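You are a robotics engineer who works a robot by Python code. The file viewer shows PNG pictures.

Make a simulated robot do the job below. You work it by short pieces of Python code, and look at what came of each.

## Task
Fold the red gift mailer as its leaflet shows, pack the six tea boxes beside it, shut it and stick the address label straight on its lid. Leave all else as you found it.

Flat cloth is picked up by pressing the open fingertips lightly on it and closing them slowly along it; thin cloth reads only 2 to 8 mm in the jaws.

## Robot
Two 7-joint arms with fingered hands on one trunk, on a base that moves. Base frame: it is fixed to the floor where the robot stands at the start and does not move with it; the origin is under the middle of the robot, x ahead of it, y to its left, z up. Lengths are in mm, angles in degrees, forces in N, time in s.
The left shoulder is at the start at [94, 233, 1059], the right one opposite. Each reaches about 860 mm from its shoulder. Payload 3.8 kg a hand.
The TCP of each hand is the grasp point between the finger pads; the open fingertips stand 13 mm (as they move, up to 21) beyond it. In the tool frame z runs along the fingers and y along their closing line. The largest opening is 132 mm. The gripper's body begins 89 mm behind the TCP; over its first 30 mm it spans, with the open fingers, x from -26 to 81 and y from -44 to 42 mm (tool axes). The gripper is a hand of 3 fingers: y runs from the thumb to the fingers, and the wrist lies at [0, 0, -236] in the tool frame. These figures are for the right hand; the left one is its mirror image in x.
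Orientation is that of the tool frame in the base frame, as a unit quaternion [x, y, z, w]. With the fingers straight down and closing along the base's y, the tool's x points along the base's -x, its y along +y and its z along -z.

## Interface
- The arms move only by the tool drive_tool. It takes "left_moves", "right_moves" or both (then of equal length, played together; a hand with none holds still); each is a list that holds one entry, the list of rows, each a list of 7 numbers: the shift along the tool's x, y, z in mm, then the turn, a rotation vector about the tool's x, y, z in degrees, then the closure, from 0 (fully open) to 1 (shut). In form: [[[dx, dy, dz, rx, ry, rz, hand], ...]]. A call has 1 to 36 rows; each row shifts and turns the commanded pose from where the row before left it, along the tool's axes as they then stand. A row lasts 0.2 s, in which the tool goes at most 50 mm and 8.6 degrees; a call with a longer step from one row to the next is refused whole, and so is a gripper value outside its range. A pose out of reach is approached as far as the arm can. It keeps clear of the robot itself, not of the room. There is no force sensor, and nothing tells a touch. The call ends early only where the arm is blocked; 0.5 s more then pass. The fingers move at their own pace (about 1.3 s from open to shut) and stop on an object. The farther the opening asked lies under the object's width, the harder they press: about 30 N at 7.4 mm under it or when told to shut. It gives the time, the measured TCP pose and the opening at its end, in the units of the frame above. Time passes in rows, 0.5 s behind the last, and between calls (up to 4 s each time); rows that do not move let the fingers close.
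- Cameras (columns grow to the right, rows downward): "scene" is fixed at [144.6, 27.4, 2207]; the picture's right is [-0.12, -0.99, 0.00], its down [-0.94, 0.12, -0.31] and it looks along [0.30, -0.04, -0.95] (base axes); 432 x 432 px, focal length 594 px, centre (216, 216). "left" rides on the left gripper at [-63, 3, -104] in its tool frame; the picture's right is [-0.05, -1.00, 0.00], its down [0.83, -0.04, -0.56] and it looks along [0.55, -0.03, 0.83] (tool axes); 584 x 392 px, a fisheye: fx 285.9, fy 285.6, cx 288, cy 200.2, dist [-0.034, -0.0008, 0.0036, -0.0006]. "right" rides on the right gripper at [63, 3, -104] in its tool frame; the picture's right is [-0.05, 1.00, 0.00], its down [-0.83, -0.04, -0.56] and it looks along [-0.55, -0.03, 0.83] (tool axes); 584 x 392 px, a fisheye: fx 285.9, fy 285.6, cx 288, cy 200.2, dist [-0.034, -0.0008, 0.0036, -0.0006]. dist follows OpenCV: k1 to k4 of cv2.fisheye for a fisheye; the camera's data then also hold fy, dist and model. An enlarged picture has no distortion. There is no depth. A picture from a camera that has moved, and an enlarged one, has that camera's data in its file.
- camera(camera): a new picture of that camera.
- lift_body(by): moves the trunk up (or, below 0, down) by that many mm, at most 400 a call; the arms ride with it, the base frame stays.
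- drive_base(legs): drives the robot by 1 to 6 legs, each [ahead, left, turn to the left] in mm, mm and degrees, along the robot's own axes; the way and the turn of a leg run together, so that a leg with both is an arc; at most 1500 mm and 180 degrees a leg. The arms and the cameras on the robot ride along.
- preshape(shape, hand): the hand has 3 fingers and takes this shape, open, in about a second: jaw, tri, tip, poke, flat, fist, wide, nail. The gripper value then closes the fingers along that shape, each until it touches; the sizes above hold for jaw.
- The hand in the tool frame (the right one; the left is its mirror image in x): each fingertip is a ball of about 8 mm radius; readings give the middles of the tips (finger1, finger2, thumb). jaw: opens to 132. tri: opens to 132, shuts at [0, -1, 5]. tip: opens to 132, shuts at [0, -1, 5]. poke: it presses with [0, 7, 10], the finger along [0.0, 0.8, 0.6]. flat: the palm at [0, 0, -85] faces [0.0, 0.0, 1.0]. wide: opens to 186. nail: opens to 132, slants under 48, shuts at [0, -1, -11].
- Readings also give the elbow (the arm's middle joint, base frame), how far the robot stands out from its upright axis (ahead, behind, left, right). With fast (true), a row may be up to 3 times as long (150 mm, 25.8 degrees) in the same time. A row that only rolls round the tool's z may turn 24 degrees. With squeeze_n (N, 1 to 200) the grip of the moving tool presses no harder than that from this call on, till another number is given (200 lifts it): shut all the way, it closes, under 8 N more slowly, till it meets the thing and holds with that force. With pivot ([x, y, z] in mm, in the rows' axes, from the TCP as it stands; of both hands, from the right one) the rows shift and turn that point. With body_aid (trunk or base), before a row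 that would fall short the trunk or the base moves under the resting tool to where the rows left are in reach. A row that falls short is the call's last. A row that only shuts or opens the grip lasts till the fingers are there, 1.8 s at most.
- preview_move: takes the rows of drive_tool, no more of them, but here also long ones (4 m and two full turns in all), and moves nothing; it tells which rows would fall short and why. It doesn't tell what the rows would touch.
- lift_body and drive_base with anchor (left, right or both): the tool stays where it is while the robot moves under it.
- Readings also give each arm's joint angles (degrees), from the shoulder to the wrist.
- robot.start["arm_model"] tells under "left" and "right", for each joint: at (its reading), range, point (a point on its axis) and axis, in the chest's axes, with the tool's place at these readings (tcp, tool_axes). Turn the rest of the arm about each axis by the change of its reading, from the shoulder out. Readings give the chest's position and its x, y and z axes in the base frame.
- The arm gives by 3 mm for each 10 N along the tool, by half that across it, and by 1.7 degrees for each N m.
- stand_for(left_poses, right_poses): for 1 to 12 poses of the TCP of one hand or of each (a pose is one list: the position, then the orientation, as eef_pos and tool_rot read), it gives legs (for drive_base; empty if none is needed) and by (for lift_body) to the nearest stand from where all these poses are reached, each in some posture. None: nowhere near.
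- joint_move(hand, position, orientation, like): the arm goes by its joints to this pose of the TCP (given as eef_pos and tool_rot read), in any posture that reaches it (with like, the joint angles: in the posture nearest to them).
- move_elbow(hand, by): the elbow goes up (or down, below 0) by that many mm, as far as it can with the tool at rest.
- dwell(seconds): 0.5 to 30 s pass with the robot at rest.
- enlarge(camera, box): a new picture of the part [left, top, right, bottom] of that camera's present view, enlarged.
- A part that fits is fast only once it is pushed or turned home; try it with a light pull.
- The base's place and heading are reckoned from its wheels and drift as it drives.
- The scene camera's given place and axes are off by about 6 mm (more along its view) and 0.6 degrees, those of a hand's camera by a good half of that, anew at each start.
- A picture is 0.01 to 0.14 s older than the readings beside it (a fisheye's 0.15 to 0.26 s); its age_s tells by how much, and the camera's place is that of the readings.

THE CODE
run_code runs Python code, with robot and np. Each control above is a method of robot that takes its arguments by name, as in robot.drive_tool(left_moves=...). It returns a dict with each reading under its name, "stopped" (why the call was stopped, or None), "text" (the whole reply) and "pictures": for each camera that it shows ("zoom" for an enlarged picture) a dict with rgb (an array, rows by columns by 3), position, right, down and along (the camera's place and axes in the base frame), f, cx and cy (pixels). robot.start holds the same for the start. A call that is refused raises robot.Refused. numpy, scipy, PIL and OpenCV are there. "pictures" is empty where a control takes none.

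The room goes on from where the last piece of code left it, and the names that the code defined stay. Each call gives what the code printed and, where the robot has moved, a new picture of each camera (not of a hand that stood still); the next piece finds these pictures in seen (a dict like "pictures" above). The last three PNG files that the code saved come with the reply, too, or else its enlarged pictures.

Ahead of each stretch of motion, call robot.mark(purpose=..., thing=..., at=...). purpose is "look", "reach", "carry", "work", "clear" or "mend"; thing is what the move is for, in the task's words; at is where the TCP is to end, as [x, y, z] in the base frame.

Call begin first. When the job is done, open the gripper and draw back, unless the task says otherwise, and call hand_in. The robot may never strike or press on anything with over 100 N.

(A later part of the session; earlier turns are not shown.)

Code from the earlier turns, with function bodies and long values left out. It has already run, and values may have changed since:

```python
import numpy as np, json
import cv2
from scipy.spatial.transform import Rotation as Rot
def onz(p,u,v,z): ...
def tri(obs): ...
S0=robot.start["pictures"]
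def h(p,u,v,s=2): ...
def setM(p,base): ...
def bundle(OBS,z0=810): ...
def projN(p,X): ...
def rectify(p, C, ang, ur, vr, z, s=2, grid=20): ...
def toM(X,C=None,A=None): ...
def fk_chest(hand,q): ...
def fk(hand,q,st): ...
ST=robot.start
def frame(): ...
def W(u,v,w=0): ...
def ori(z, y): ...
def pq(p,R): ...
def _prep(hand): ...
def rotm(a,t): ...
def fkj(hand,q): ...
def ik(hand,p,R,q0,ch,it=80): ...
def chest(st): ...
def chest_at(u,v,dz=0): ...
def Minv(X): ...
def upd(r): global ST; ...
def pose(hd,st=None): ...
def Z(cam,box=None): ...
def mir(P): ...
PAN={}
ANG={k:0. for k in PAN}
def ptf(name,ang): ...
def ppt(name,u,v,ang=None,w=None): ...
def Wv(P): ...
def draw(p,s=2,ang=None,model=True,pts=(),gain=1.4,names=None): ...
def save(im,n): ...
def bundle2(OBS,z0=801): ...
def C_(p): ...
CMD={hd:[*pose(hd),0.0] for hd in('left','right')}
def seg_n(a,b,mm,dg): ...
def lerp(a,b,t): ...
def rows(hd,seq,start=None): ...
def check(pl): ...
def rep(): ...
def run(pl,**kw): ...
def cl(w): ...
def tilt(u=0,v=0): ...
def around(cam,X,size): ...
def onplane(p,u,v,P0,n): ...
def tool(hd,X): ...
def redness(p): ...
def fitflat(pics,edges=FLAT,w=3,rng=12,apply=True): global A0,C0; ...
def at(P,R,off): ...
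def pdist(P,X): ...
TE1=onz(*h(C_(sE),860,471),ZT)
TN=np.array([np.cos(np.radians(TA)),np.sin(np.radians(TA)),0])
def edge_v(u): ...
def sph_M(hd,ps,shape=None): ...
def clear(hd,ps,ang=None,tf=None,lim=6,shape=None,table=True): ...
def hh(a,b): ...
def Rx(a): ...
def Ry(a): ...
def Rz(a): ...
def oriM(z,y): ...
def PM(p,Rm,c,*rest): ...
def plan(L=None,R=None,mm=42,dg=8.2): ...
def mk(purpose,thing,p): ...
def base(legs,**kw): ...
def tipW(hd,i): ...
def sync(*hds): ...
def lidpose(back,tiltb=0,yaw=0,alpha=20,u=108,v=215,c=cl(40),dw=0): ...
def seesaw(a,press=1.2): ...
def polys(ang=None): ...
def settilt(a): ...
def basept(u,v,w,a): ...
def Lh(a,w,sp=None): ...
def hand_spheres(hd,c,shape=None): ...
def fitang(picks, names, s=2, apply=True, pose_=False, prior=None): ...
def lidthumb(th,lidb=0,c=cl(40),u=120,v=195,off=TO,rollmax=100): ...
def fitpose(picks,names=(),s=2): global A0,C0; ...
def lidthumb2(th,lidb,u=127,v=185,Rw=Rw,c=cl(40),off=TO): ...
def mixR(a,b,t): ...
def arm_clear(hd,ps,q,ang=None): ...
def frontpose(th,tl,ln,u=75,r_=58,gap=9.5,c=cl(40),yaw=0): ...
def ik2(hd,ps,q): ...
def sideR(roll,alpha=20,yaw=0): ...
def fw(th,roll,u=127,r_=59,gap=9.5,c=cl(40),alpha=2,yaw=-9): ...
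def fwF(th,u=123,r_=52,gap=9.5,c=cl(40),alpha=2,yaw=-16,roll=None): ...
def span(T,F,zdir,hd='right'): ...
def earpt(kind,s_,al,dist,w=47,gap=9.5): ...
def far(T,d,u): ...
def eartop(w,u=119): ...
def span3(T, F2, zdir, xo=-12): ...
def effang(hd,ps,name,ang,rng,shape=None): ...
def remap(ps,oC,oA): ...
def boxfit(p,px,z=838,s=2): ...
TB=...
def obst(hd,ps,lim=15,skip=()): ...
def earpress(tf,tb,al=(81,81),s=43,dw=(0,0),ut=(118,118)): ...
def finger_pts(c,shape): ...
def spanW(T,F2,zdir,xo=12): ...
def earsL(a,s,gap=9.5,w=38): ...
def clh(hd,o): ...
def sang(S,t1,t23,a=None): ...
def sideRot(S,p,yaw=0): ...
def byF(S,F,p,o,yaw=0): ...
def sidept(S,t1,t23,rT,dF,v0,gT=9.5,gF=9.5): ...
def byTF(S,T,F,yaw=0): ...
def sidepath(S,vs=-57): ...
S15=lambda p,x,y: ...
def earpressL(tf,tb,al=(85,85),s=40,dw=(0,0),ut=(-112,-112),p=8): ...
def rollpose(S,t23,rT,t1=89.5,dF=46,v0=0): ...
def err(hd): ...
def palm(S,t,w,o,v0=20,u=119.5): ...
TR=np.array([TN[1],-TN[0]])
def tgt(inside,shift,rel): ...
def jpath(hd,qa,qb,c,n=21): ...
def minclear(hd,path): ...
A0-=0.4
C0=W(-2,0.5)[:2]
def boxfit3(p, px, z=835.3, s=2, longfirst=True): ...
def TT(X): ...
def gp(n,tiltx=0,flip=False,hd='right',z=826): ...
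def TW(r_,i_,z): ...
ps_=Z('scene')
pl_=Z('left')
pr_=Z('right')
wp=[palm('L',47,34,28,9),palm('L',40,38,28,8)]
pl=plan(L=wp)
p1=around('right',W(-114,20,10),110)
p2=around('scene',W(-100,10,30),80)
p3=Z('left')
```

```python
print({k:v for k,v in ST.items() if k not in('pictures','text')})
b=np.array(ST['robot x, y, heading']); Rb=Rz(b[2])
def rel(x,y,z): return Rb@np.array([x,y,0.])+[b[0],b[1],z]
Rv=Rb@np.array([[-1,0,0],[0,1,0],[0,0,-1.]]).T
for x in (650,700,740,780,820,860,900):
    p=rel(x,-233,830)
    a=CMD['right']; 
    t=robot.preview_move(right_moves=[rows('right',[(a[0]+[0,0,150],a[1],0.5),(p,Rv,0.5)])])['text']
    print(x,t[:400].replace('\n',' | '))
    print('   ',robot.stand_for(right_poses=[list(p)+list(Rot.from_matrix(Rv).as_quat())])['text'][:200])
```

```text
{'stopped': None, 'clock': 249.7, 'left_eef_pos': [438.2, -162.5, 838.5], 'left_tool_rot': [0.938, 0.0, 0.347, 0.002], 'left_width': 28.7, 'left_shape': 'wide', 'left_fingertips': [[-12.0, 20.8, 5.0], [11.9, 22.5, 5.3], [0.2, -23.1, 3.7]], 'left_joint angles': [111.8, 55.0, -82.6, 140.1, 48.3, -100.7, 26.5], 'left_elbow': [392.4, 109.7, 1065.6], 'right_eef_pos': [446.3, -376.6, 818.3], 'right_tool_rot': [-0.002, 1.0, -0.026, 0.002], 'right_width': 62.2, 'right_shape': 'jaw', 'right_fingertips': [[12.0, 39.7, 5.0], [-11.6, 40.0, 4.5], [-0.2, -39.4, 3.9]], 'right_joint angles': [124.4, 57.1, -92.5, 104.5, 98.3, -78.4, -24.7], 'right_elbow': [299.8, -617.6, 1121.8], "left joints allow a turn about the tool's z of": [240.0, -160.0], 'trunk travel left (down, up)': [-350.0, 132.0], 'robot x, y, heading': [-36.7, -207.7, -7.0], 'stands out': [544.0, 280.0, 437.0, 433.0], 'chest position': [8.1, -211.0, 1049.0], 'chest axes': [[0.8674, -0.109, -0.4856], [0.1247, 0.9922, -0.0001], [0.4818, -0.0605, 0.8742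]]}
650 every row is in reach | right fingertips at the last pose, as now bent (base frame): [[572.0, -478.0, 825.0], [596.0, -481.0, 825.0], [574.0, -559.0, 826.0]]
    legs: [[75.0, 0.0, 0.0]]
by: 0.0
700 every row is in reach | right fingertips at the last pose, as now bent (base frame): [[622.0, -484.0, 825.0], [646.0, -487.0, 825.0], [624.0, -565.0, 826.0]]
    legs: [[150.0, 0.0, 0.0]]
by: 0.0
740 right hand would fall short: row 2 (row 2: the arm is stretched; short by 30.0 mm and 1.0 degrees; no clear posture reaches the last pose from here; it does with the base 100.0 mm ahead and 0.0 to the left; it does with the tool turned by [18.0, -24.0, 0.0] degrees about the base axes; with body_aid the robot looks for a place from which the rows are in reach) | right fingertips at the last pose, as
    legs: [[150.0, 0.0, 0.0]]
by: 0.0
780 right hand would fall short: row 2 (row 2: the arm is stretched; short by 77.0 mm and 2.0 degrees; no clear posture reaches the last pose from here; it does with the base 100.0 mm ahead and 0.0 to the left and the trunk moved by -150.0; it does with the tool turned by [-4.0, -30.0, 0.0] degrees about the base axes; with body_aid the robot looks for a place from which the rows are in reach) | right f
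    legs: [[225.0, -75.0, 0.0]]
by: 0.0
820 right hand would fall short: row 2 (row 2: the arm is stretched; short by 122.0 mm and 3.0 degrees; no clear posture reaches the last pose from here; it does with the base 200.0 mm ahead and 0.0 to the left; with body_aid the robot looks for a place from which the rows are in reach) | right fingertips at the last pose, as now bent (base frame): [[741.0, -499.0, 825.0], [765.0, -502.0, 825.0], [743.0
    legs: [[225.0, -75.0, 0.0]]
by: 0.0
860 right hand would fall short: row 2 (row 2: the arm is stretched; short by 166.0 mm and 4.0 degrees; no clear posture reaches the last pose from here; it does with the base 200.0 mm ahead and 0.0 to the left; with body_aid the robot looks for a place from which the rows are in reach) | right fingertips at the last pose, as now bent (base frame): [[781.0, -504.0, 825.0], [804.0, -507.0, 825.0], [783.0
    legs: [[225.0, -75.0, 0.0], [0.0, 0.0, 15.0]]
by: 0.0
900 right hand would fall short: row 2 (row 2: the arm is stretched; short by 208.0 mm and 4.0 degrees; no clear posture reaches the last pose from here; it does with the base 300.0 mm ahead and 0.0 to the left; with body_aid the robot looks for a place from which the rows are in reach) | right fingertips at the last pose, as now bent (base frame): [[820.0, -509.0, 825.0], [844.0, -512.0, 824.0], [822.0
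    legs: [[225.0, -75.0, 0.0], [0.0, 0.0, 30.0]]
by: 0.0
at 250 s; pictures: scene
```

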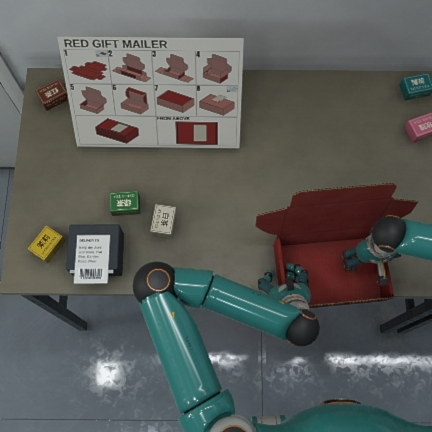

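```python
names=[k for k,v in globals().items() if isinstance(v,dict) and 'rgb' in v]
print(len(names),names)
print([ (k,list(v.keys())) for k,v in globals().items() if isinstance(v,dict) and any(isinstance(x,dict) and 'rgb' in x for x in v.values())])
print(TT(C0), TE1,TR,TN)
q=C_(ps_)
for px in [(765,660),(798,664),(172,658),(864,585),(0,585),(55,138),(860,143)]:
    print(px,TT(onz(*h(q,*px),0)),TT(onz(*h(q,*px),800)))
print(TB)
```

```text
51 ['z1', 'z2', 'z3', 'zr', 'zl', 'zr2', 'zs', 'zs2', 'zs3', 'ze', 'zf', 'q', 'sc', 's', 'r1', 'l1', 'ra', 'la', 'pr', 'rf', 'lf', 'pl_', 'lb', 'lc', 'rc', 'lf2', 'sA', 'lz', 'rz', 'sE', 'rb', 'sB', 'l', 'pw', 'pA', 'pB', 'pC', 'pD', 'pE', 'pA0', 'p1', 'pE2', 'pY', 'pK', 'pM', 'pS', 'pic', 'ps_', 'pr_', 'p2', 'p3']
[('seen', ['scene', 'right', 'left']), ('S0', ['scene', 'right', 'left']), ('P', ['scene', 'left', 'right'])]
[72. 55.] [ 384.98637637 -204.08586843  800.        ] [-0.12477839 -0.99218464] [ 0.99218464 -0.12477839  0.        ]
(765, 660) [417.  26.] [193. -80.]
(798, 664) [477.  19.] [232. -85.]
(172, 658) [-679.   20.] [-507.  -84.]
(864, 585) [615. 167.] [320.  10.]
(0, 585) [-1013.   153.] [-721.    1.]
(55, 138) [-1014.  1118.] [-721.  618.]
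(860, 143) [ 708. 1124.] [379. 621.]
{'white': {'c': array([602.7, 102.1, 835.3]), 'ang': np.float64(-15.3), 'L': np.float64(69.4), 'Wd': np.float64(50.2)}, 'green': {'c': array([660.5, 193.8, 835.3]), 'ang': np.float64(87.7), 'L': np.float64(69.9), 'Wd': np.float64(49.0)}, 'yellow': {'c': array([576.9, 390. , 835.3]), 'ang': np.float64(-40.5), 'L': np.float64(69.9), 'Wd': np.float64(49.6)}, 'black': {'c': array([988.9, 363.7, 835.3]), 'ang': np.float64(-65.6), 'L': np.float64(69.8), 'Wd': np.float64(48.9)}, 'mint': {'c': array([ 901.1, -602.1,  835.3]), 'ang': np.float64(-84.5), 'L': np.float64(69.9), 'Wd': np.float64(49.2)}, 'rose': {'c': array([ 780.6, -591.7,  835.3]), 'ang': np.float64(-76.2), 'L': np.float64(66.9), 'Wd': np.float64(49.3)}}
at 250 s; pictures: none, as the robot has not moved
```

```python
ims=[]
for k in ('left','right'):
    ims.append(S0[k]['rgb'])
a=np.concatenate(ims,1); save(cv2.resize(a,None,fx=1.4,fy=1.4),'a.png')
save(draw(Z('scene',[232,232,432,432]),s=2,model=False,gain=1.6),'b.png')
save(cv2.resize(S0['scene']['rgb'],None,fx=2,fy=2),'c.png')
print(robot.start['text'][:3000])
```

```text
clock: 0.0
left_eef_pos: [486.0, 244.6, 1062.4]
left_tool_rot: [-0.001, 1.0, 0.0, 0.0]
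left_width: 131.8
left_shape: jaw
left_fingertips: [[-11.9, 74.9, 5.5], [11.6, 73.7, 5.1], [-0.5, -75.4, 4.1]]
left_joint angles: [127.2, 76.0, -59.7, 95.6, -69.0, 115.2, -34.6]
left_elbow: [312.0, 445.4, 1162.1]
right_eef_pos: [330.8, -169.3, 1055.3]
right_tool_rot: [0.0, 1.0, 0.0, 0.001]
right_width: 132.2
right_shape: jaw
right_fingertips: [[12.5, 74.6, 5.3], [-11.3, 73.9, 5.2], [-0.9, -75.1, 3.2]]
right_joint angles: [121.6, 70.6, -38.3, 125.0, 128.9, -115.2, 5.4]
right_elbow: [330.2, -432.7, 1147.3]
trunk travel left (down, up): [-350.0, 132.0]
robot x, y, heading: [-1.3, 1.0, -0.1]
stands out: [574.0, 280.0, 519.0, 507.0]
chest position: [46.7, 0.1, 1048.8]
chest axes: [[0.874, 0.0, -0.4859], [0.0, 1.0, 0.0], [0.4859, 0.0, 0.874]]
at 250 s; pictures: a.png, b.png, c.png
```

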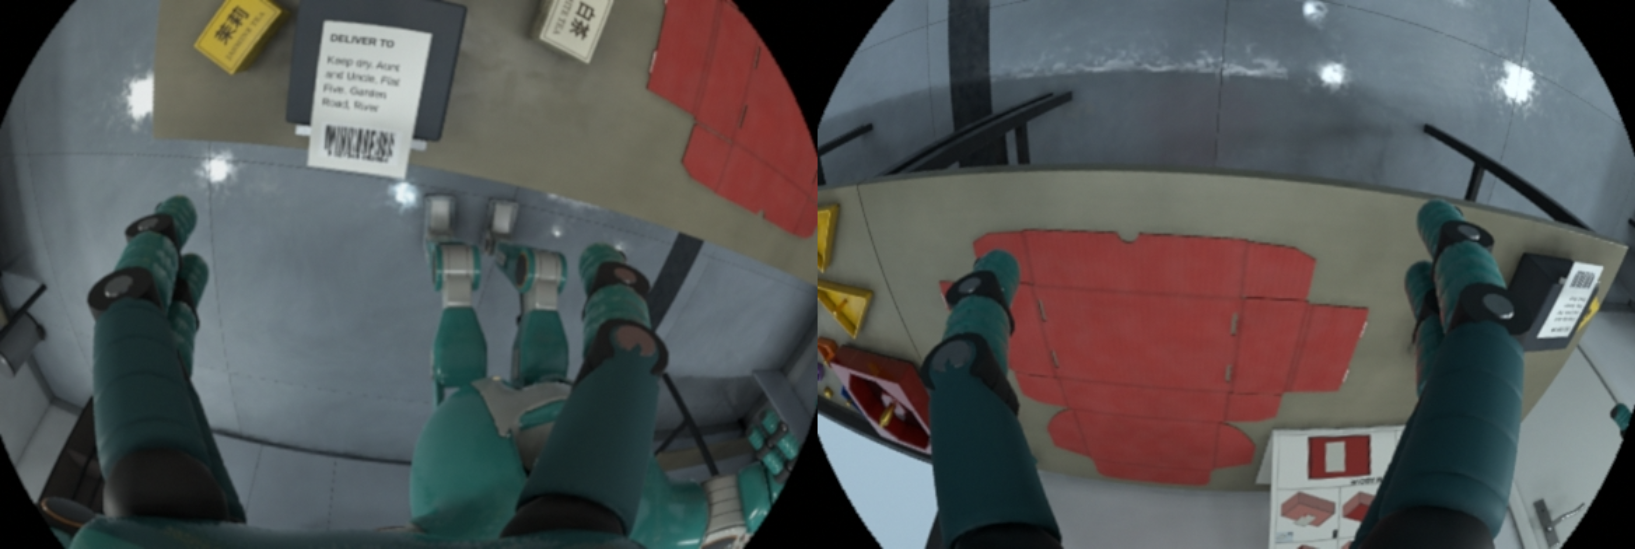

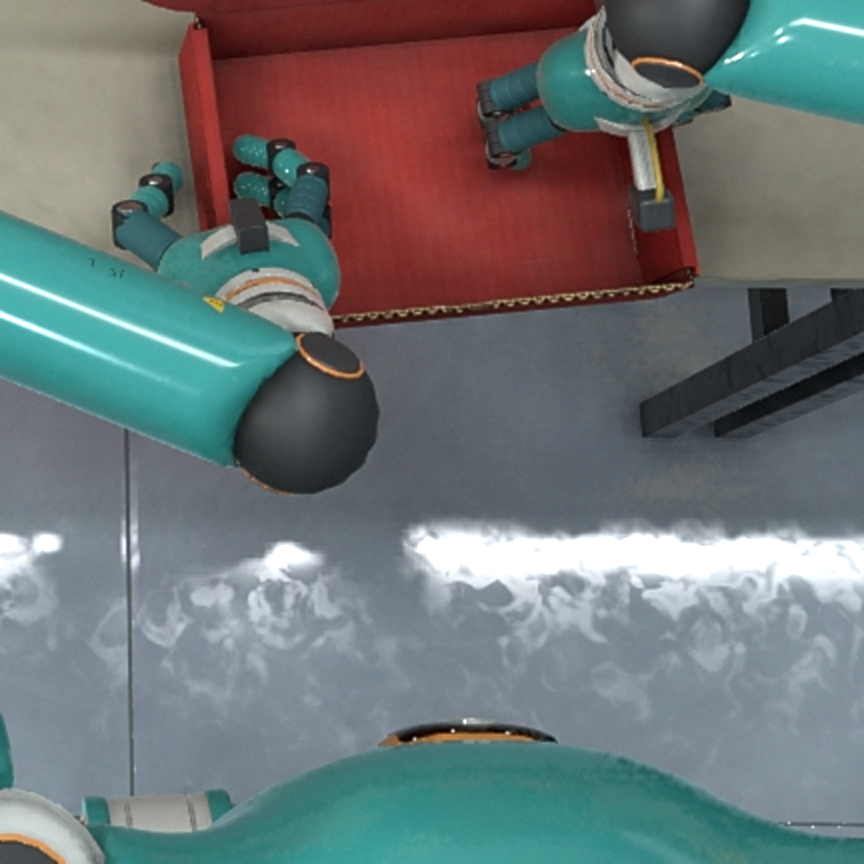

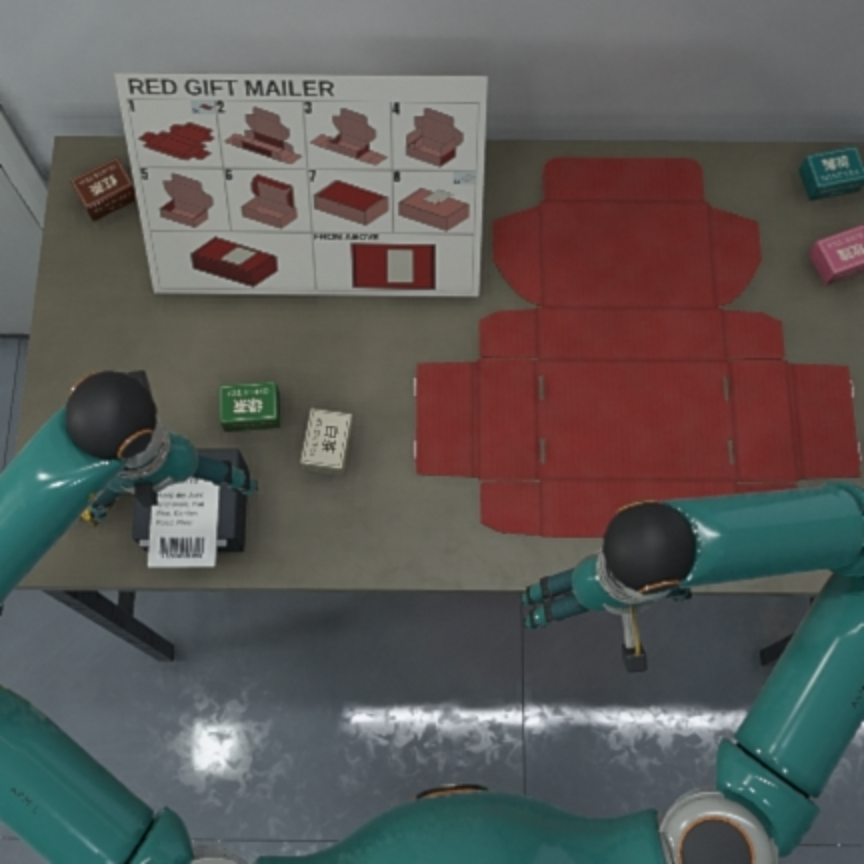

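```python
pD_=around('scene',TW(-520,140,840),130); save(draw(pD_,s=2,model=False,gain=1.3),'a.png')
pK_=around('scene',TW(-600,500,840),100); save(draw(pK_,s=2,model=False,gain=1.3),'b.png')
print(pD_['rgb'].shape)
```

```text
(432, 432, 3)
at 250 s; pictures: a.png, b.png
```

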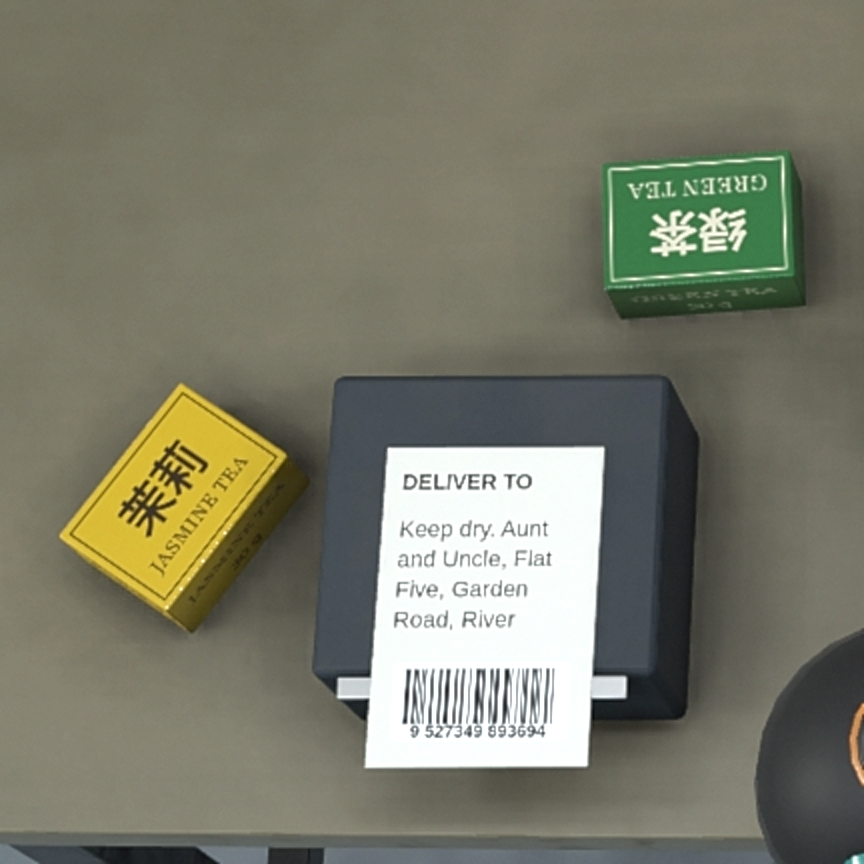

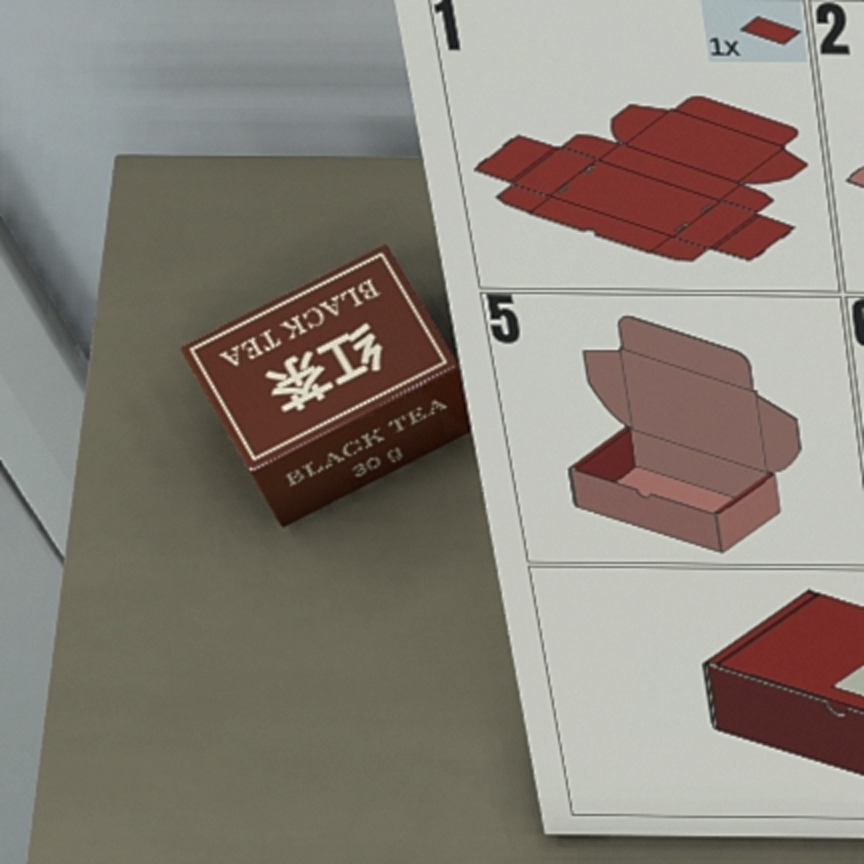

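```python
q=C_(pD_)
def TTf(X): d=np.array([X[0],X[1],0])-[TE1[0],TE1[1],0]; return np.array([d[:2]@TR,d@TN])
for z in (865,872,877):
    print(z,[TTf(onz(*h(q,*px),z)).round().tolist() for px in [(335,378),(668,377),(655,676),(313,675)]])
print('bottom',[TTf(onz(*h(q,*px),800)).round().tolist() for px in [(700,437),(688,717),(362,718)]])
print('yellow',[TTf(onz(*h(q,*px),835.3)).round().tolist() for px in [(181,384),(288,455),(168,612),(60,537)]])
print('green',[TTf(onz(*h(q,*px),835.3)).round().tolist() for px in [(603,164),(790,151),(797,277),(606,291)]])
print('label',[TTf(onz(*h(q,*px),877)).round().tolist() for px in [(388,448),(605,447),(588,766),(365,767)]])
q=C_(pK_)
print('leaflet', TTf(onz(*h(q,545,834),803)).round())
D=TN*135
wl=[palm('L',40,38,24,8),palm('L',40,38,0,8)]
wr=[palm('R',0,34,40,14,u=112),palm('R',0,34,20,12,u=120),palm('R',0,34,0,12,u=120)]
print(CMD['right'][1].round(2),wr[0][1].round(2))
for w_ in wr[:2]: print(clear('right',w_,lim=5))
for hd,w_ in(('left',wl[-1]),('right',wr[-1])):
    print(ik(hd,w_[0]+D,w_[1],ST[hd+'_joint angles'],chest(ST))[:3])
```

```text
865 [[-551.0, 152.0], [-432.0, 154.0], [-430.0, 44.0], [-550.0, 44.0]]
872 [[-549.0, 150.0], [-431.0, 152.0], [-429.0, 43.0], [-548.0, 42.0]]
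877 [[-548.0, 149.0], [-430.0, 150.0], [-428.0, 41.0], [-547.0, 41.0]]
bottom [[-430.0, 151.0], [-428.0, 44.0], [-547.0, 43.0]]
yellow [[-615.0, 159.0], [-573.0, 132.0], [-611.0, 73.0], [-653.0, 101.0]]
green [[-466.0, 246.0], [-397.0, 252.0], [-392.0, 202.0], [-462.0, 196.0]]
label [[-527.0, 123.0], [-451.0, 124.0], [-449.0, 10.0], [-526.0, 9.0]]
leaflet [-566.  385.]
[[-1.   -0.01  0.  ]
 [-0.01  1.   -0.08]
 [-0.   -0.08 -1.  ]] [[-1.  0.  0.]
 [ 0.  1.  0.]
 [ 0.  0. -1.]]
{}
{'innerR/f1tip': 4.0, 'innerR/f2tip': 4.0}
(array([114.75117019,  55.47271764, -85.22011793, 113.21563716,
        50.0676164 , -81.25012274,   7.4181452 ]), np.float64(0.00028029769722407106), np.float64(30.78436284424022))
(array([121.11642738,  47.49237256, -88.32834684,  66.05521551,
       102.0589869 , -83.55806145, -53.23747031]), np.float64(0.00018542808256813434), np.float64(31.4419385503531))
at 250 s; pictures: none, as the robot has not moved
```

```python
wl=[palm('L',40,38,28,8),palm('L',40,38,22,8),palm('L',40,38,0,8)]
wr=[palm('R',0,34,44,14,u=108)+(None,2),palm('R',0,34,22,12,u=120)+(None,2),palm('R',0,34,0,12,u=120)+(None,3)]
pl=plan(L=wl,R=wr); check(pl)
mk('reach','side walls of the red gift mailer',wr[-1][0])
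r=run(pl,squeeze_n=10)
```

```text
left 7 rows; ik err 0.0 margin 5 q [ 128.   55. -100.  139.   52.  -89.   35.] elbow [-376.  -44.  336.]
right 7 rows; ik err 0.0 margin 34 q [120.  63. -86. 106.  99. -81. -29.] elbow [ 364. -155.  314.]
every row is in reach
left fingertips at the last pose, as now bent (base frame): [[433.0, -183.0, 828.0], [451.0, -184.0, 843.0], [442.0, -139.0, 836.0]]
right fingertips at the last pose, as now bent (base frame): [[430.0, -363.0, 830.0], [454.0, -363.0, 830.0], [442.0, -443.0, 831.0]]
t 253.2
left M [-119.6    7.2   39. ] err [-0.1 -0.8  1. ] rot [ 0.4 -0.2 -0.1] w 9.5 q [ 112.   55.  -82.  140.   48. -101.   26.]
   tips [[-108.7, 0.1, 28.4], [-108.3, 19.5, 43.6], [-130.4, 9.7, 37.0]] tool [[-12.3, 10.9, 3.5], [12.3, 11.3, 4.5], [0.6, -10.8, 3.1]]
right M [122.5  11.4  33.9] err [ 2.5 -0.6 -0.1] rot [ 0.  -0.1  0.2] w 10.9 q [124.  64. -90. 107. 100. -78. -29.]
   tips [[111.1, -0.2, 30.4], [110.8, 23.3, 29.9], [133.1, 11.0, 30.4]] tool [[11.6, 11.4, 3.5], [-11.9, 11.7, 4.0], [0.5, -10.6, 3.5]]
at 253 s; pictures: scene, right, left
```

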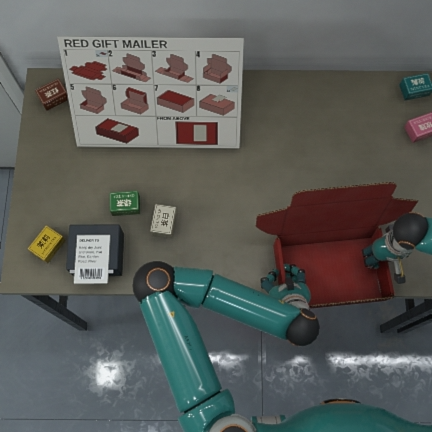

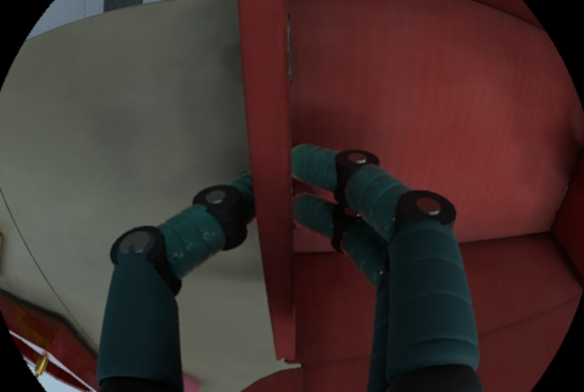

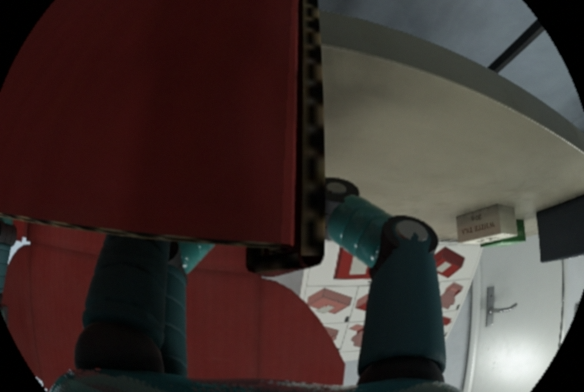

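```python
sync('left','right')
oC,oA=C0.copy(),A0
nC=TW(5,185,0)[:2]; nA=np.degrees(np.arctan2(TN[1],TN[0]))
def rigid(ps,k):
    Rr=Rz((nA-oA)*k); c=oC+(nC-oC)*k
    return (Rr@(ps[0]-[oC[0],oC[1],0])+[c[0],c[1],0.5],Rr@ps[1],1.0)
ks=[0.06,0.2,0.4,0.6,0.8,0.94,1.0]
pl={hd:[rigid(CMD[hd],k) for k in ks] for hd in('left','right')}
check(pl)
mk('carry','red gift mailer, fully onto the table',pl['right'][-1][0])
r=run(pl,squeeze_n=10)
C0=nC.copy(); A0=nA; rep()
```

```text
left 7 rows; ik err 0.0 margin 5 q [113.  70. -87. 118.  50. -68.  -4.] elbow [-467.  -72.  290.]
right 7 rows; ik err 0.0 margin 31 q [122.  42. -87.  69. 101. -84. -38.] elbow [263. -96. 296.]
every row is in reach
left fingertips at the last pose, as now bent (base frame): [[583.0, -124.0, 829.0], [601.0, -127.0, 843.0], [594.0, -104.0, 837.0]]
right fingertips at the last pose, as now bent (base frame): [[553.0, -342.0, 831.0], [577.0, -345.0, 831.0], [563.0, -365.0, 832.0]]
t 255.1
left M [-168.   158.9   38.2] err [-0.2  0.2 -1.3] rot [-0.3 -0.1 -0. ] w 9.4 q [109.  70. -83. 118.  49. -70.  -5.]
   tips [[-158.0, 150.4, 27.7], [-155.2, 169.7, 42.7], [-178.4, 162.7, 36.2]] tool [[-12.3, 10.9, 3.5], [12.3, 11.3, 4.5], [0.6, -10.8, 3.1]]
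right M [ 70.8 132.6  34.9] err [-2.1 -0.4  0.5] rot [-0.2  0.1  0.1] w 10.6 q [123.  42. -89.  69. 102. -83. -38.]
   tips [[58.2, 122.4, 31.4], [60.6, 145.8, 30.8], [81.3, 130.8, 31.4]] tool [[11.6, 11.4, 3.5], [-11.9, 11.7, 4.0], [0.5, -10.6, 3.5]]
left M [-119.8    7.4   38.2] err [-0.2  0.2 -1.3] rot [-0.3 -0.1 -0. ] w 9.4 q [109.  70. -83. 118.  49. -70.  -5.]
   tips [[-108.9, 0.2, 27.7], [-108.5, 19.7, 42.7], [-130.6, 9.9, 36.2]] tool [[-12.3, 10.9, 3.5], [12.3, 11.3, 4.5], [0.6, -10.8, 3.1]]
right M [120.5  10.8  34.9] err [-2.  -0.6  0.5] rot [-0.2  0.1  0.1] w 10.6 q [123.  42. -89.  69. 102. -83. -38.]
   tips [[109.1, -0.9, 31.4], [108.7, 22.6, 30.8], [131.1, 10.3, 31.4]] tool [[11.6, 11.4, 3.5], [-11.9, 11.7, 4.0], [0.5, -10.6, 3.5]]
at 255 s; pictures: scene, right, left
```

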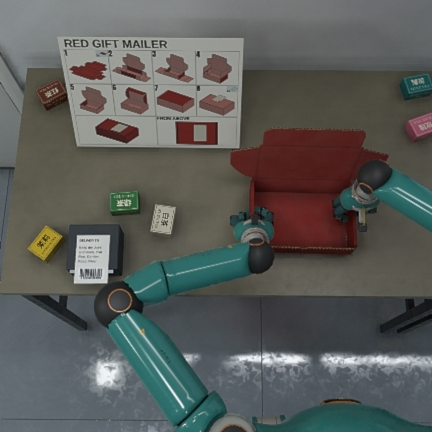

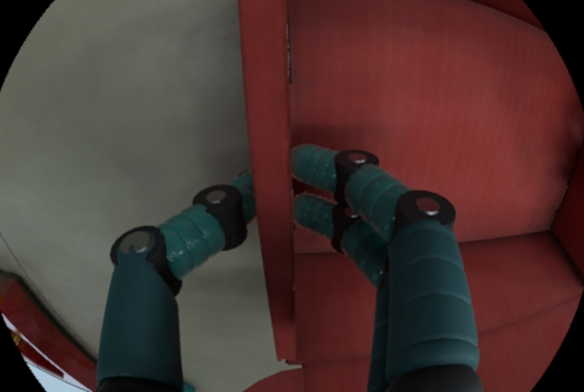

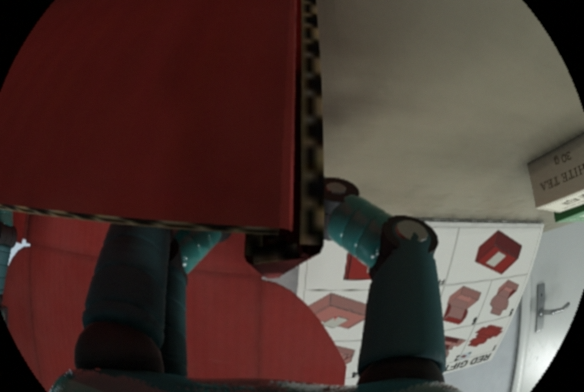

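```python
TA=np.degrees(np.arctan2(TN[1],TN[0]))   # table inward direction in base frame
def bframe(ang):  # box frame with v along base angle ang
    ev=np.array([np.cos(np.radians(ang)),np.sin(np.radians(ang)),0]); return np.array([[ev[1],-ev[0],0],ev,[0,0,1.]]).T
def gR(hd,s,t): return Rx(t)@Ry(s)@sideRot('R' if hd=='right' else 'L',90)
def grel(hd,s,t,hm,dv=0):
    # TCP in box frame (origin: middle of the box's bottom); hm = height of the mid point between the tip centres
    R=gR(hd,s,t); return np.array([0,dv,hm])-R@np.array([0,0,4.5]),R
def gpose(hd,G,o,dz=0,back=0,name=None):
    b=TB[G['name']]; a=b['ang']; a=a+180*np.round((G['ang']-a)/180); F=bframe(a); p,R=grel(hd,G['s'],G['t'],G['hm'],G.get('dv',0))
    R=F@R; return (np.array([b['c'][0],b['c'][1],800+dz])+F@p-R[:,2]*back,R,clh(hd,o))
def ppose(hd,G,u,v,o,dz=0,yaw=0):
    p,R=grel(hd,G['s'],G['t'],G['hm'],G.get('dv',0)); F=frame()@Rz(yaw)
    return (W(u,v,3+dz)+F@p,F@R,1.0 if o is None else clh(hd,o))
GM=dict(name='mint',ang=-84.5,s=12,t=15,hm=19.5)
GR_=dict(name='rose',ang=-76,s=0,t=15,hm=26)
GW=dict(name='white',ang=-15,s=0,t=15,hm=26)
print(gR('right',12,15).round(2))
ANG.update(stripR=90,innerR=90,stripL=90,innerL=90,sideR=90,sideL=90)
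for hd,G,u,v in(('right',GM,-60,41),('right',GM,-60,35),('right',GR_,14,41),('right',GR_,-10,41),('left',GW,55,41)):
    for o in (52,58):
        print(hd,G['name'],u,o,clear(hd,ppose(hd,G,u,v,o),lim=6))
    print('   high',[clear(hd,ppose(hd,G,u,v,58,dz),lim=6) for dz in (20,50,80)])
def chest_at(r_,i_,hdg):
    b=np.array(ST['robot x, y, heading']); pc_,Rc_=chest(ST); Rb=Rz(TA+hdg-b[2]); c=TW(r_,i_,0); c[2]=0
    return Rb@(pc_-[b[0],b[1],0])+c,Rb@Rc_
for st in [(90,-238,15),(90,-245,18)]:
    ch=chest_at(*st)
    for hd,ps in(('right',gpose('right',GM,80)),('right',gpose('right',GM,80,70)),('right',gpose('right',GR_,80)),('right',ppose('right',GM,-60,41,52)),('right',ppose('right',GR_,0,41,52)),('left',gpose('left',GW,80)),('left',ppose('left',GW,55,41,52))):
        q_,e,m,pts=ik(hd,ps[0],ps[1],ST[hd+'_joint angles'],ch); print(st,hd,q_.round(),round(e,1),round(m),round(np.linalg.norm(pts[5]-pts[1])),'elbow',Minv(pts[3]).round())
```

```text
[[ 0.   -0.98 -0.21]
 [-0.97 -0.05  0.25]
 [-0.26  0.2  -0.94]]
right mint -60 52 {'base/thtip': 5.3}
right mint -60 58 {'base/thtip': 4.7, 'innerL/f1l0': 5.0, 'innerL/f1l1': 4.6, 'innerL/f2l0': 5.0, 'innerL/f2l1': 4.6}
   high [{'stripL/f1l0': 5.8, 'stripL/f1l1': 4.7, 'stripL/f2l0': 5.0, 'innerL/f1l0': 5.0, 'innerL/f1l1': 4.7, 'innerL/f2l0': 5.0}, {}, {}]
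right mint -60 52 {'base/thtip': 5.3}
right mint -60 58 {'base/thtip': 4.7, 'innerL/f1l0': 5.0, 'innerL/f1l1': 4.6, 'innerL/f2l0': 5.0, 'innerL/f2l1': 4.6}
   high [{'stripL/f1l0': 5.8, 'stripL/f1l1': 4.7, 'stripL/f2l0': 5.0, 'innerL/f1l0': 5.0, 'innerL/f1l1': 4.7, 'innerL/f2l0': 5.0}, {}, {}]
right rose 14 52 {}
right rose 14 58 {}
   high [{}, {}, {}]
right rose -10 52 {}
right rose -10 58 {}
   high [{}, {}, {}]
left white 55 52 {'stripR/f1l1': 1.2, 'stripR/f2l1': 2.1, 'innerR/f1l1': 1.2, 'innerR/f2l1': 2.1}
left white 55 58 {'stripR/f1l1': 0.5, 'stripR/f2l1': 1.1, 'innerR/f1l0': 4.4, 'innerR/f1l1': 0.5, 'innerR/f2l0': 4.4, 'innerR/f2l1': 1.1}
   high [{'stripR/f1l1': 2.4, 'stripR/f2l0': 4.5, 'stripR/f2l1': 3.7, 'innerR/f1l0': 4.4, 'innerR/f1l1': 2.4, 'innerR/f2l0': 4.4, 'innerR/f2l1': 3.7}, {}, {}]
(90, -238, 15) right [114.  63. -92.  50.  88. -74.  16.] 0.0 41 587 elbow [381.  37. 284.]
(90, -238, 15) right [121.  64. -92.  49.  89. -80.  13.] 0.0 35 589 elbow [378.  33. 316.]
(90, -238, 15) right [118.  77. -96.  82.  90. -83.  24.] 0.0 32 506 elbow [450.   1. 318.]
(90, -238, 15) right [125.  45. -89. 114.  77. -70.  23.] 0.0 30 389 elbow [274.  46. 318.]
(90, -238, 15) right [129.  48. -92. 116.  85. -79.  22.] 0.0 28 380 elbow [282.  42. 339.]
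(90, -238, 15) left [109.  95. -84. 118.  90. -64. -63.] 0.0 26 369 elbow [-478. -329.  320.]
(90, -238, 15) left [124.  30. -82. 103.  80. -82.  -3.] 0.0 33 431 elbow [-236.  -78.  297.]
(90, -245, 18) right [113.  67. -92.  52.  88. -73.  16.] 0.0 42 583 elbow [381.  37. 286.]
(90, -245, 18) right [120.  68. -92.  51.  89. -80.  13.] 0.0 35 586 elbow [379.  33. 317.]
(90, -245, 18) right [117.  82. -96.  84.  90. -83.  24.] 0.0 32 502 elbow [449.  -0. 319.]
(90, -245, 18) right [124.  50. -89. 116.  77. -70.  24.] 0.0 28 380 elbow [273.  50. 319.]
(90, -245, 18) right [128.  52. -92. 118.  84. -79.  22.] 0.0 26 372 elbow [281.  45. 339.]
(90, -245, 18) left [110.  88. -84. 114.  90. -65. -64.] 0.0 30 386 elbow [-477. -331.  314.]
(90, -245, 18) left [124.  26. -82.  99.  80. -81.  -7.] 0.0 34 449 elbow [-233.  -96.  293.]
at 255 s; pictures: none, as the robot has not moved
```

```python
gm=gpose('right',GM,84,70); gw=gpose('left',GW,84,70)
L=[palm('L',40,38,26,8)+(None,2),palm('L',36,75,34,6),palm('L',28,112,44,4,u=135),(gw[0]+[0,0,15],gw[1],gw[2])]
Rm=mixR(CMD['right'][1],gm[1],0.15) if False else CMD['right'][1]
R_=[palm('R',0,35,26,11,u=121)+(None,2),palm('R',0,72,34,10,u=121),(W(140,8,112),lerp(CMD['right'],gm,0.1)[1],cl(44)),(TW(305,290,925),gm[1],gm[2])]
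pl=plan(L=L,R=R_); check(pl)
for hd in pl: print(hd,[min(list(clear(hd,s,lim=60).values())+[60]) for s in pl[hd]],minclear(hd,pl[hd][6:]))
```

```text
left 14 rows; ik err 0.0 margin 26 q [112.  90. -75.  91.  97. -78. -70.] elbow [-456. -346.  325.]
right 14 rows; ik err 0.0 margin 27 q [127.  55. -89.  63.  88. -85.  21.] elbow [ 399. -216.  339.]
every row is in reach
left fingertips at the last pose, as now bent (base frame): [[589.0, 95.0, 908.0], [612.0, 89.0, 913.0], [606.0, 113.0, 912.0]]
right fingertips at the last pose, as now bent (base frame): [[645.0, -530.0, 920.0], [647.0, -553.0, 926.0], [624.0, -545.0, 920.0]]
left [1.5, 8.0, 12.0, 8.6, 19.7, 18.1, 25.9, 41.2, 59.2, 60, 60, 60, 60, 60] 25.9
right [-0.8, 6.5, 10.5, 7.7, 22.9, 23.3, 26.5, 10.4, -3.9, -0.1, 12.9, 34.6, 41.2, 33.2] -3.9
at 255 s; pictures: scene
```

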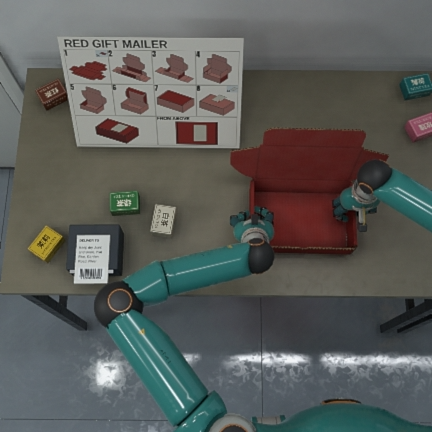

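```python
from math import comb
def bez(a,ctrl,b,rot=(0,1),cw=(0,1),m=400):
    # dense path from pose a to pose b over Bezier control points; rot / cw: share of the way in which the hand turns / opens
    P=np.array([a[0]]+list(ctrl)+[b[0]],float); n=len(P)-1; t=np.linspace(0,1,m)
    X=sum(comb(n,k)*((1-t)**(n-k)*t**k)[:,None]*P[k] for k in range(n+1))
    s=np.concatenate([[0],np.cumsum(np.linalg.norm(np.diff(X,axis=0),axis=1))]); s=s/s[-1] if s[-1]>1e-6 else t
    rv=Rot.from_matrix(a[1].T@b[1]).as_rotvec()
    kr=np.clip((s-rot[0])/(rot[1]-rot[0]),0,1); kc=np.clip((s-cw[0])/(cw[1]-cw[0]),0,1)
    RR=Rot.from_rotvec(kr[:,None]*rv).as_matrix()
    return [(X[i],a[1]@RR[i],a[2]+kc[i]*(b[2]-a[2])) for i in range(m)]
def cost(d,mm=44,dg=8.0):
    c=[0]
    for a,b in zip(d,d[1:]): c.append(c[-1]+max(np.linalg.norm(b[0]-a[0])/mm,np.degrees(np.arccos(np.clip((np.trace(a[1].T@b[1])-1)/2,-1,1)))/dg,1e-7))
    return np.array(c)
def samp(d,n=None,mm=44,dg=8.0,ease=True):
    c=cost(d,mm,dg); n0=int(np.ceil(c[-1]+(1 if ease else 0))); n=max(n or 0,n0,1)
    wts=np.ones(n)
    if ease and n>2: wts[0]=wts[-1]=0.5
    k=np.cumsum(wts)/wts.sum()*c[-1]; out=[]
    for x in k:
        i=min(max(np.searchsorted(c,x),1),len(d)-1); f=np.clip((x-c[i-1])/(c[i]-c[i-1]),0,1); out.append(tuple(lerp(d[i-1],d[i],f)))
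    return out
def both(L=None,R=None):
    n=max(len(x) for x in(L,R) if x is not None); o={}
    if L is not None: o['left']=list(L)+[L[-1]]*(n-len(L))
    if R is not None: o['right']=list(R)+[R[-1]]*(n-len(R))
    return o
def prof(hd,seq,skip=()): return [round(min(list(clear(hd,s,lim=60,table=False).values())+list(obst(hd,s,60,skip).values())+[60])) for s in seq]
l0=palm('L',40,38,26,8); r0=palm('R',0,35,26,11,u=121)
L=[l0,l0]+samp(bez(l0,[W(-119.5,6,130),W(-150,0,150)],(gw[0]+[0,0,15],gw[1],gw[2]),rot=(0.1,0.9),cw=(0.15,0.7)))
R_=[r0,r0]+samp(bez(r0,[W(121,10,150),W(170,-25,150),W(300,-10,125)],(TW(310,290,925),gm[1],gm[2]),rot=(0.2,1),cw=(0.2,0.8)))
pl=both(L,R_); check(pl)
for hd in pl: print(hd,prof(hd,pl[hd]))
```

```text
left 15 rows; ik err 0.0 margin 26 q [112.  90. -75.  91.  97. -78. -70.] elbow [-456. -346.  324.]
right 15 rows; ik err 0.0 margin 26 q [127.  55. -89.  63.  88. -85.  21.] elbow [ 403. -217.  338.]
every row is in reach
left fingertips at the last pose, as now bent (base frame): [[589.0, 95.0, 907.0], [612.0, 89.0, 913.0], [606.0, 113.0, 911.0]]
right fingertips at the last pose, as now bent (base frame): [[644.0, -535.0, 920.0], [646.0, -558.0, 926.0], [624.0, -550.0, 920.0]]
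left [8, 8, 7, 6, 29, 48, 60, 60, 60, 60, 60, 60, 60, 60, 60]
right [6, 6, 6, 7, 25, 39, 50, 53, 47, 50, 51, 58, 60, 49, 37]
at 255 s; pictures: scene
```

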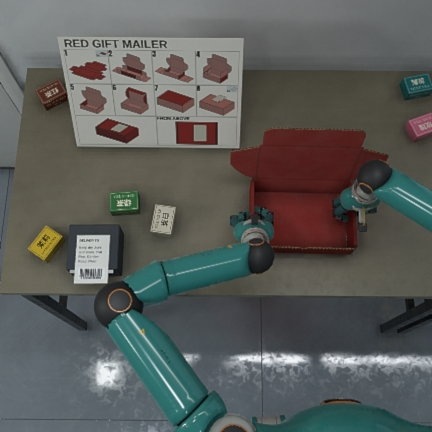

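```python
mk('reach','tea boxes (mint with the right hand, white with the left)',pl['right'][-1][0])
r=run(pl,squeeze_n=10)
```

```text
t 258.6
left M [-338.1   -8.6  115.3] err [-2.  -0.2 -0. ] rot [-0.3 -0.3  0.1] w 81.9 q [116.  91. -79.  91.  99. -78. -71.]
   tips [[-289.5, -25.8, 108.1], [-287.7, -2.8, 112.5], [-388.7, -0.6, 110.5]] tool [[-11.8, 50.5, 4.7], [11.6, 49.1, 6.3], [-0.4, -51.2, 4.5]]
right M [303.9 103.4 123.5] err [-1.1 -1.6 -1.5] rot [-0.2  0.3 -0.2] w 81.0 q [132.  55. -99.  63.  95. -81.  21.]
   tips [[280.8, 148.6, 125.9], [303.7, 152.9, 130.5], [318.1, 55.9, 109.8]] tool [[11.7, 49.2, 4.6], [-12.0, 48.2, 5.9], [0.1, -51.3, 3.7]]
at 259 s; pictures: scene, right, left
```

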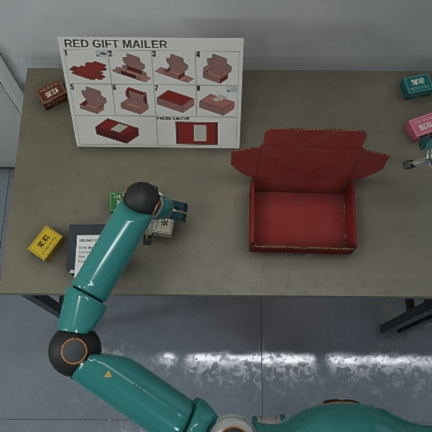

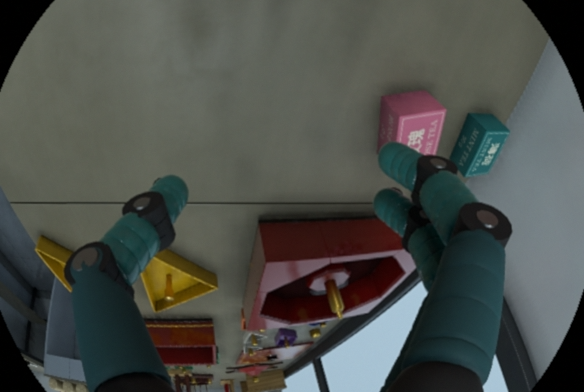

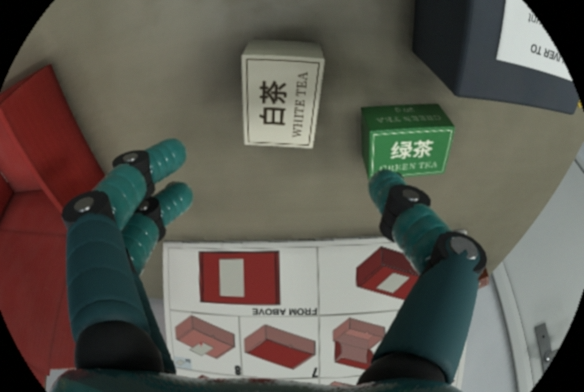

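```python
pM_=around('scene',W(0,40,80),180); save(draw(pM_,s=2,model=True,gain=1.5),'a.png')
pW0=Z('left'); save(draw(pW0,s=2,model=False,gain=1.0,pts=[TB['white']['c'],TB['green']['c']]),'b.png')
pR0=Z('right'); save(draw(pR0,s=2,model=False,gain=1.3,pts=[TB['rose']['c'],TB['mint']['c']]),'c.png')
```

```text
at 259 s; pictures: a.png, b.png, c.png
```

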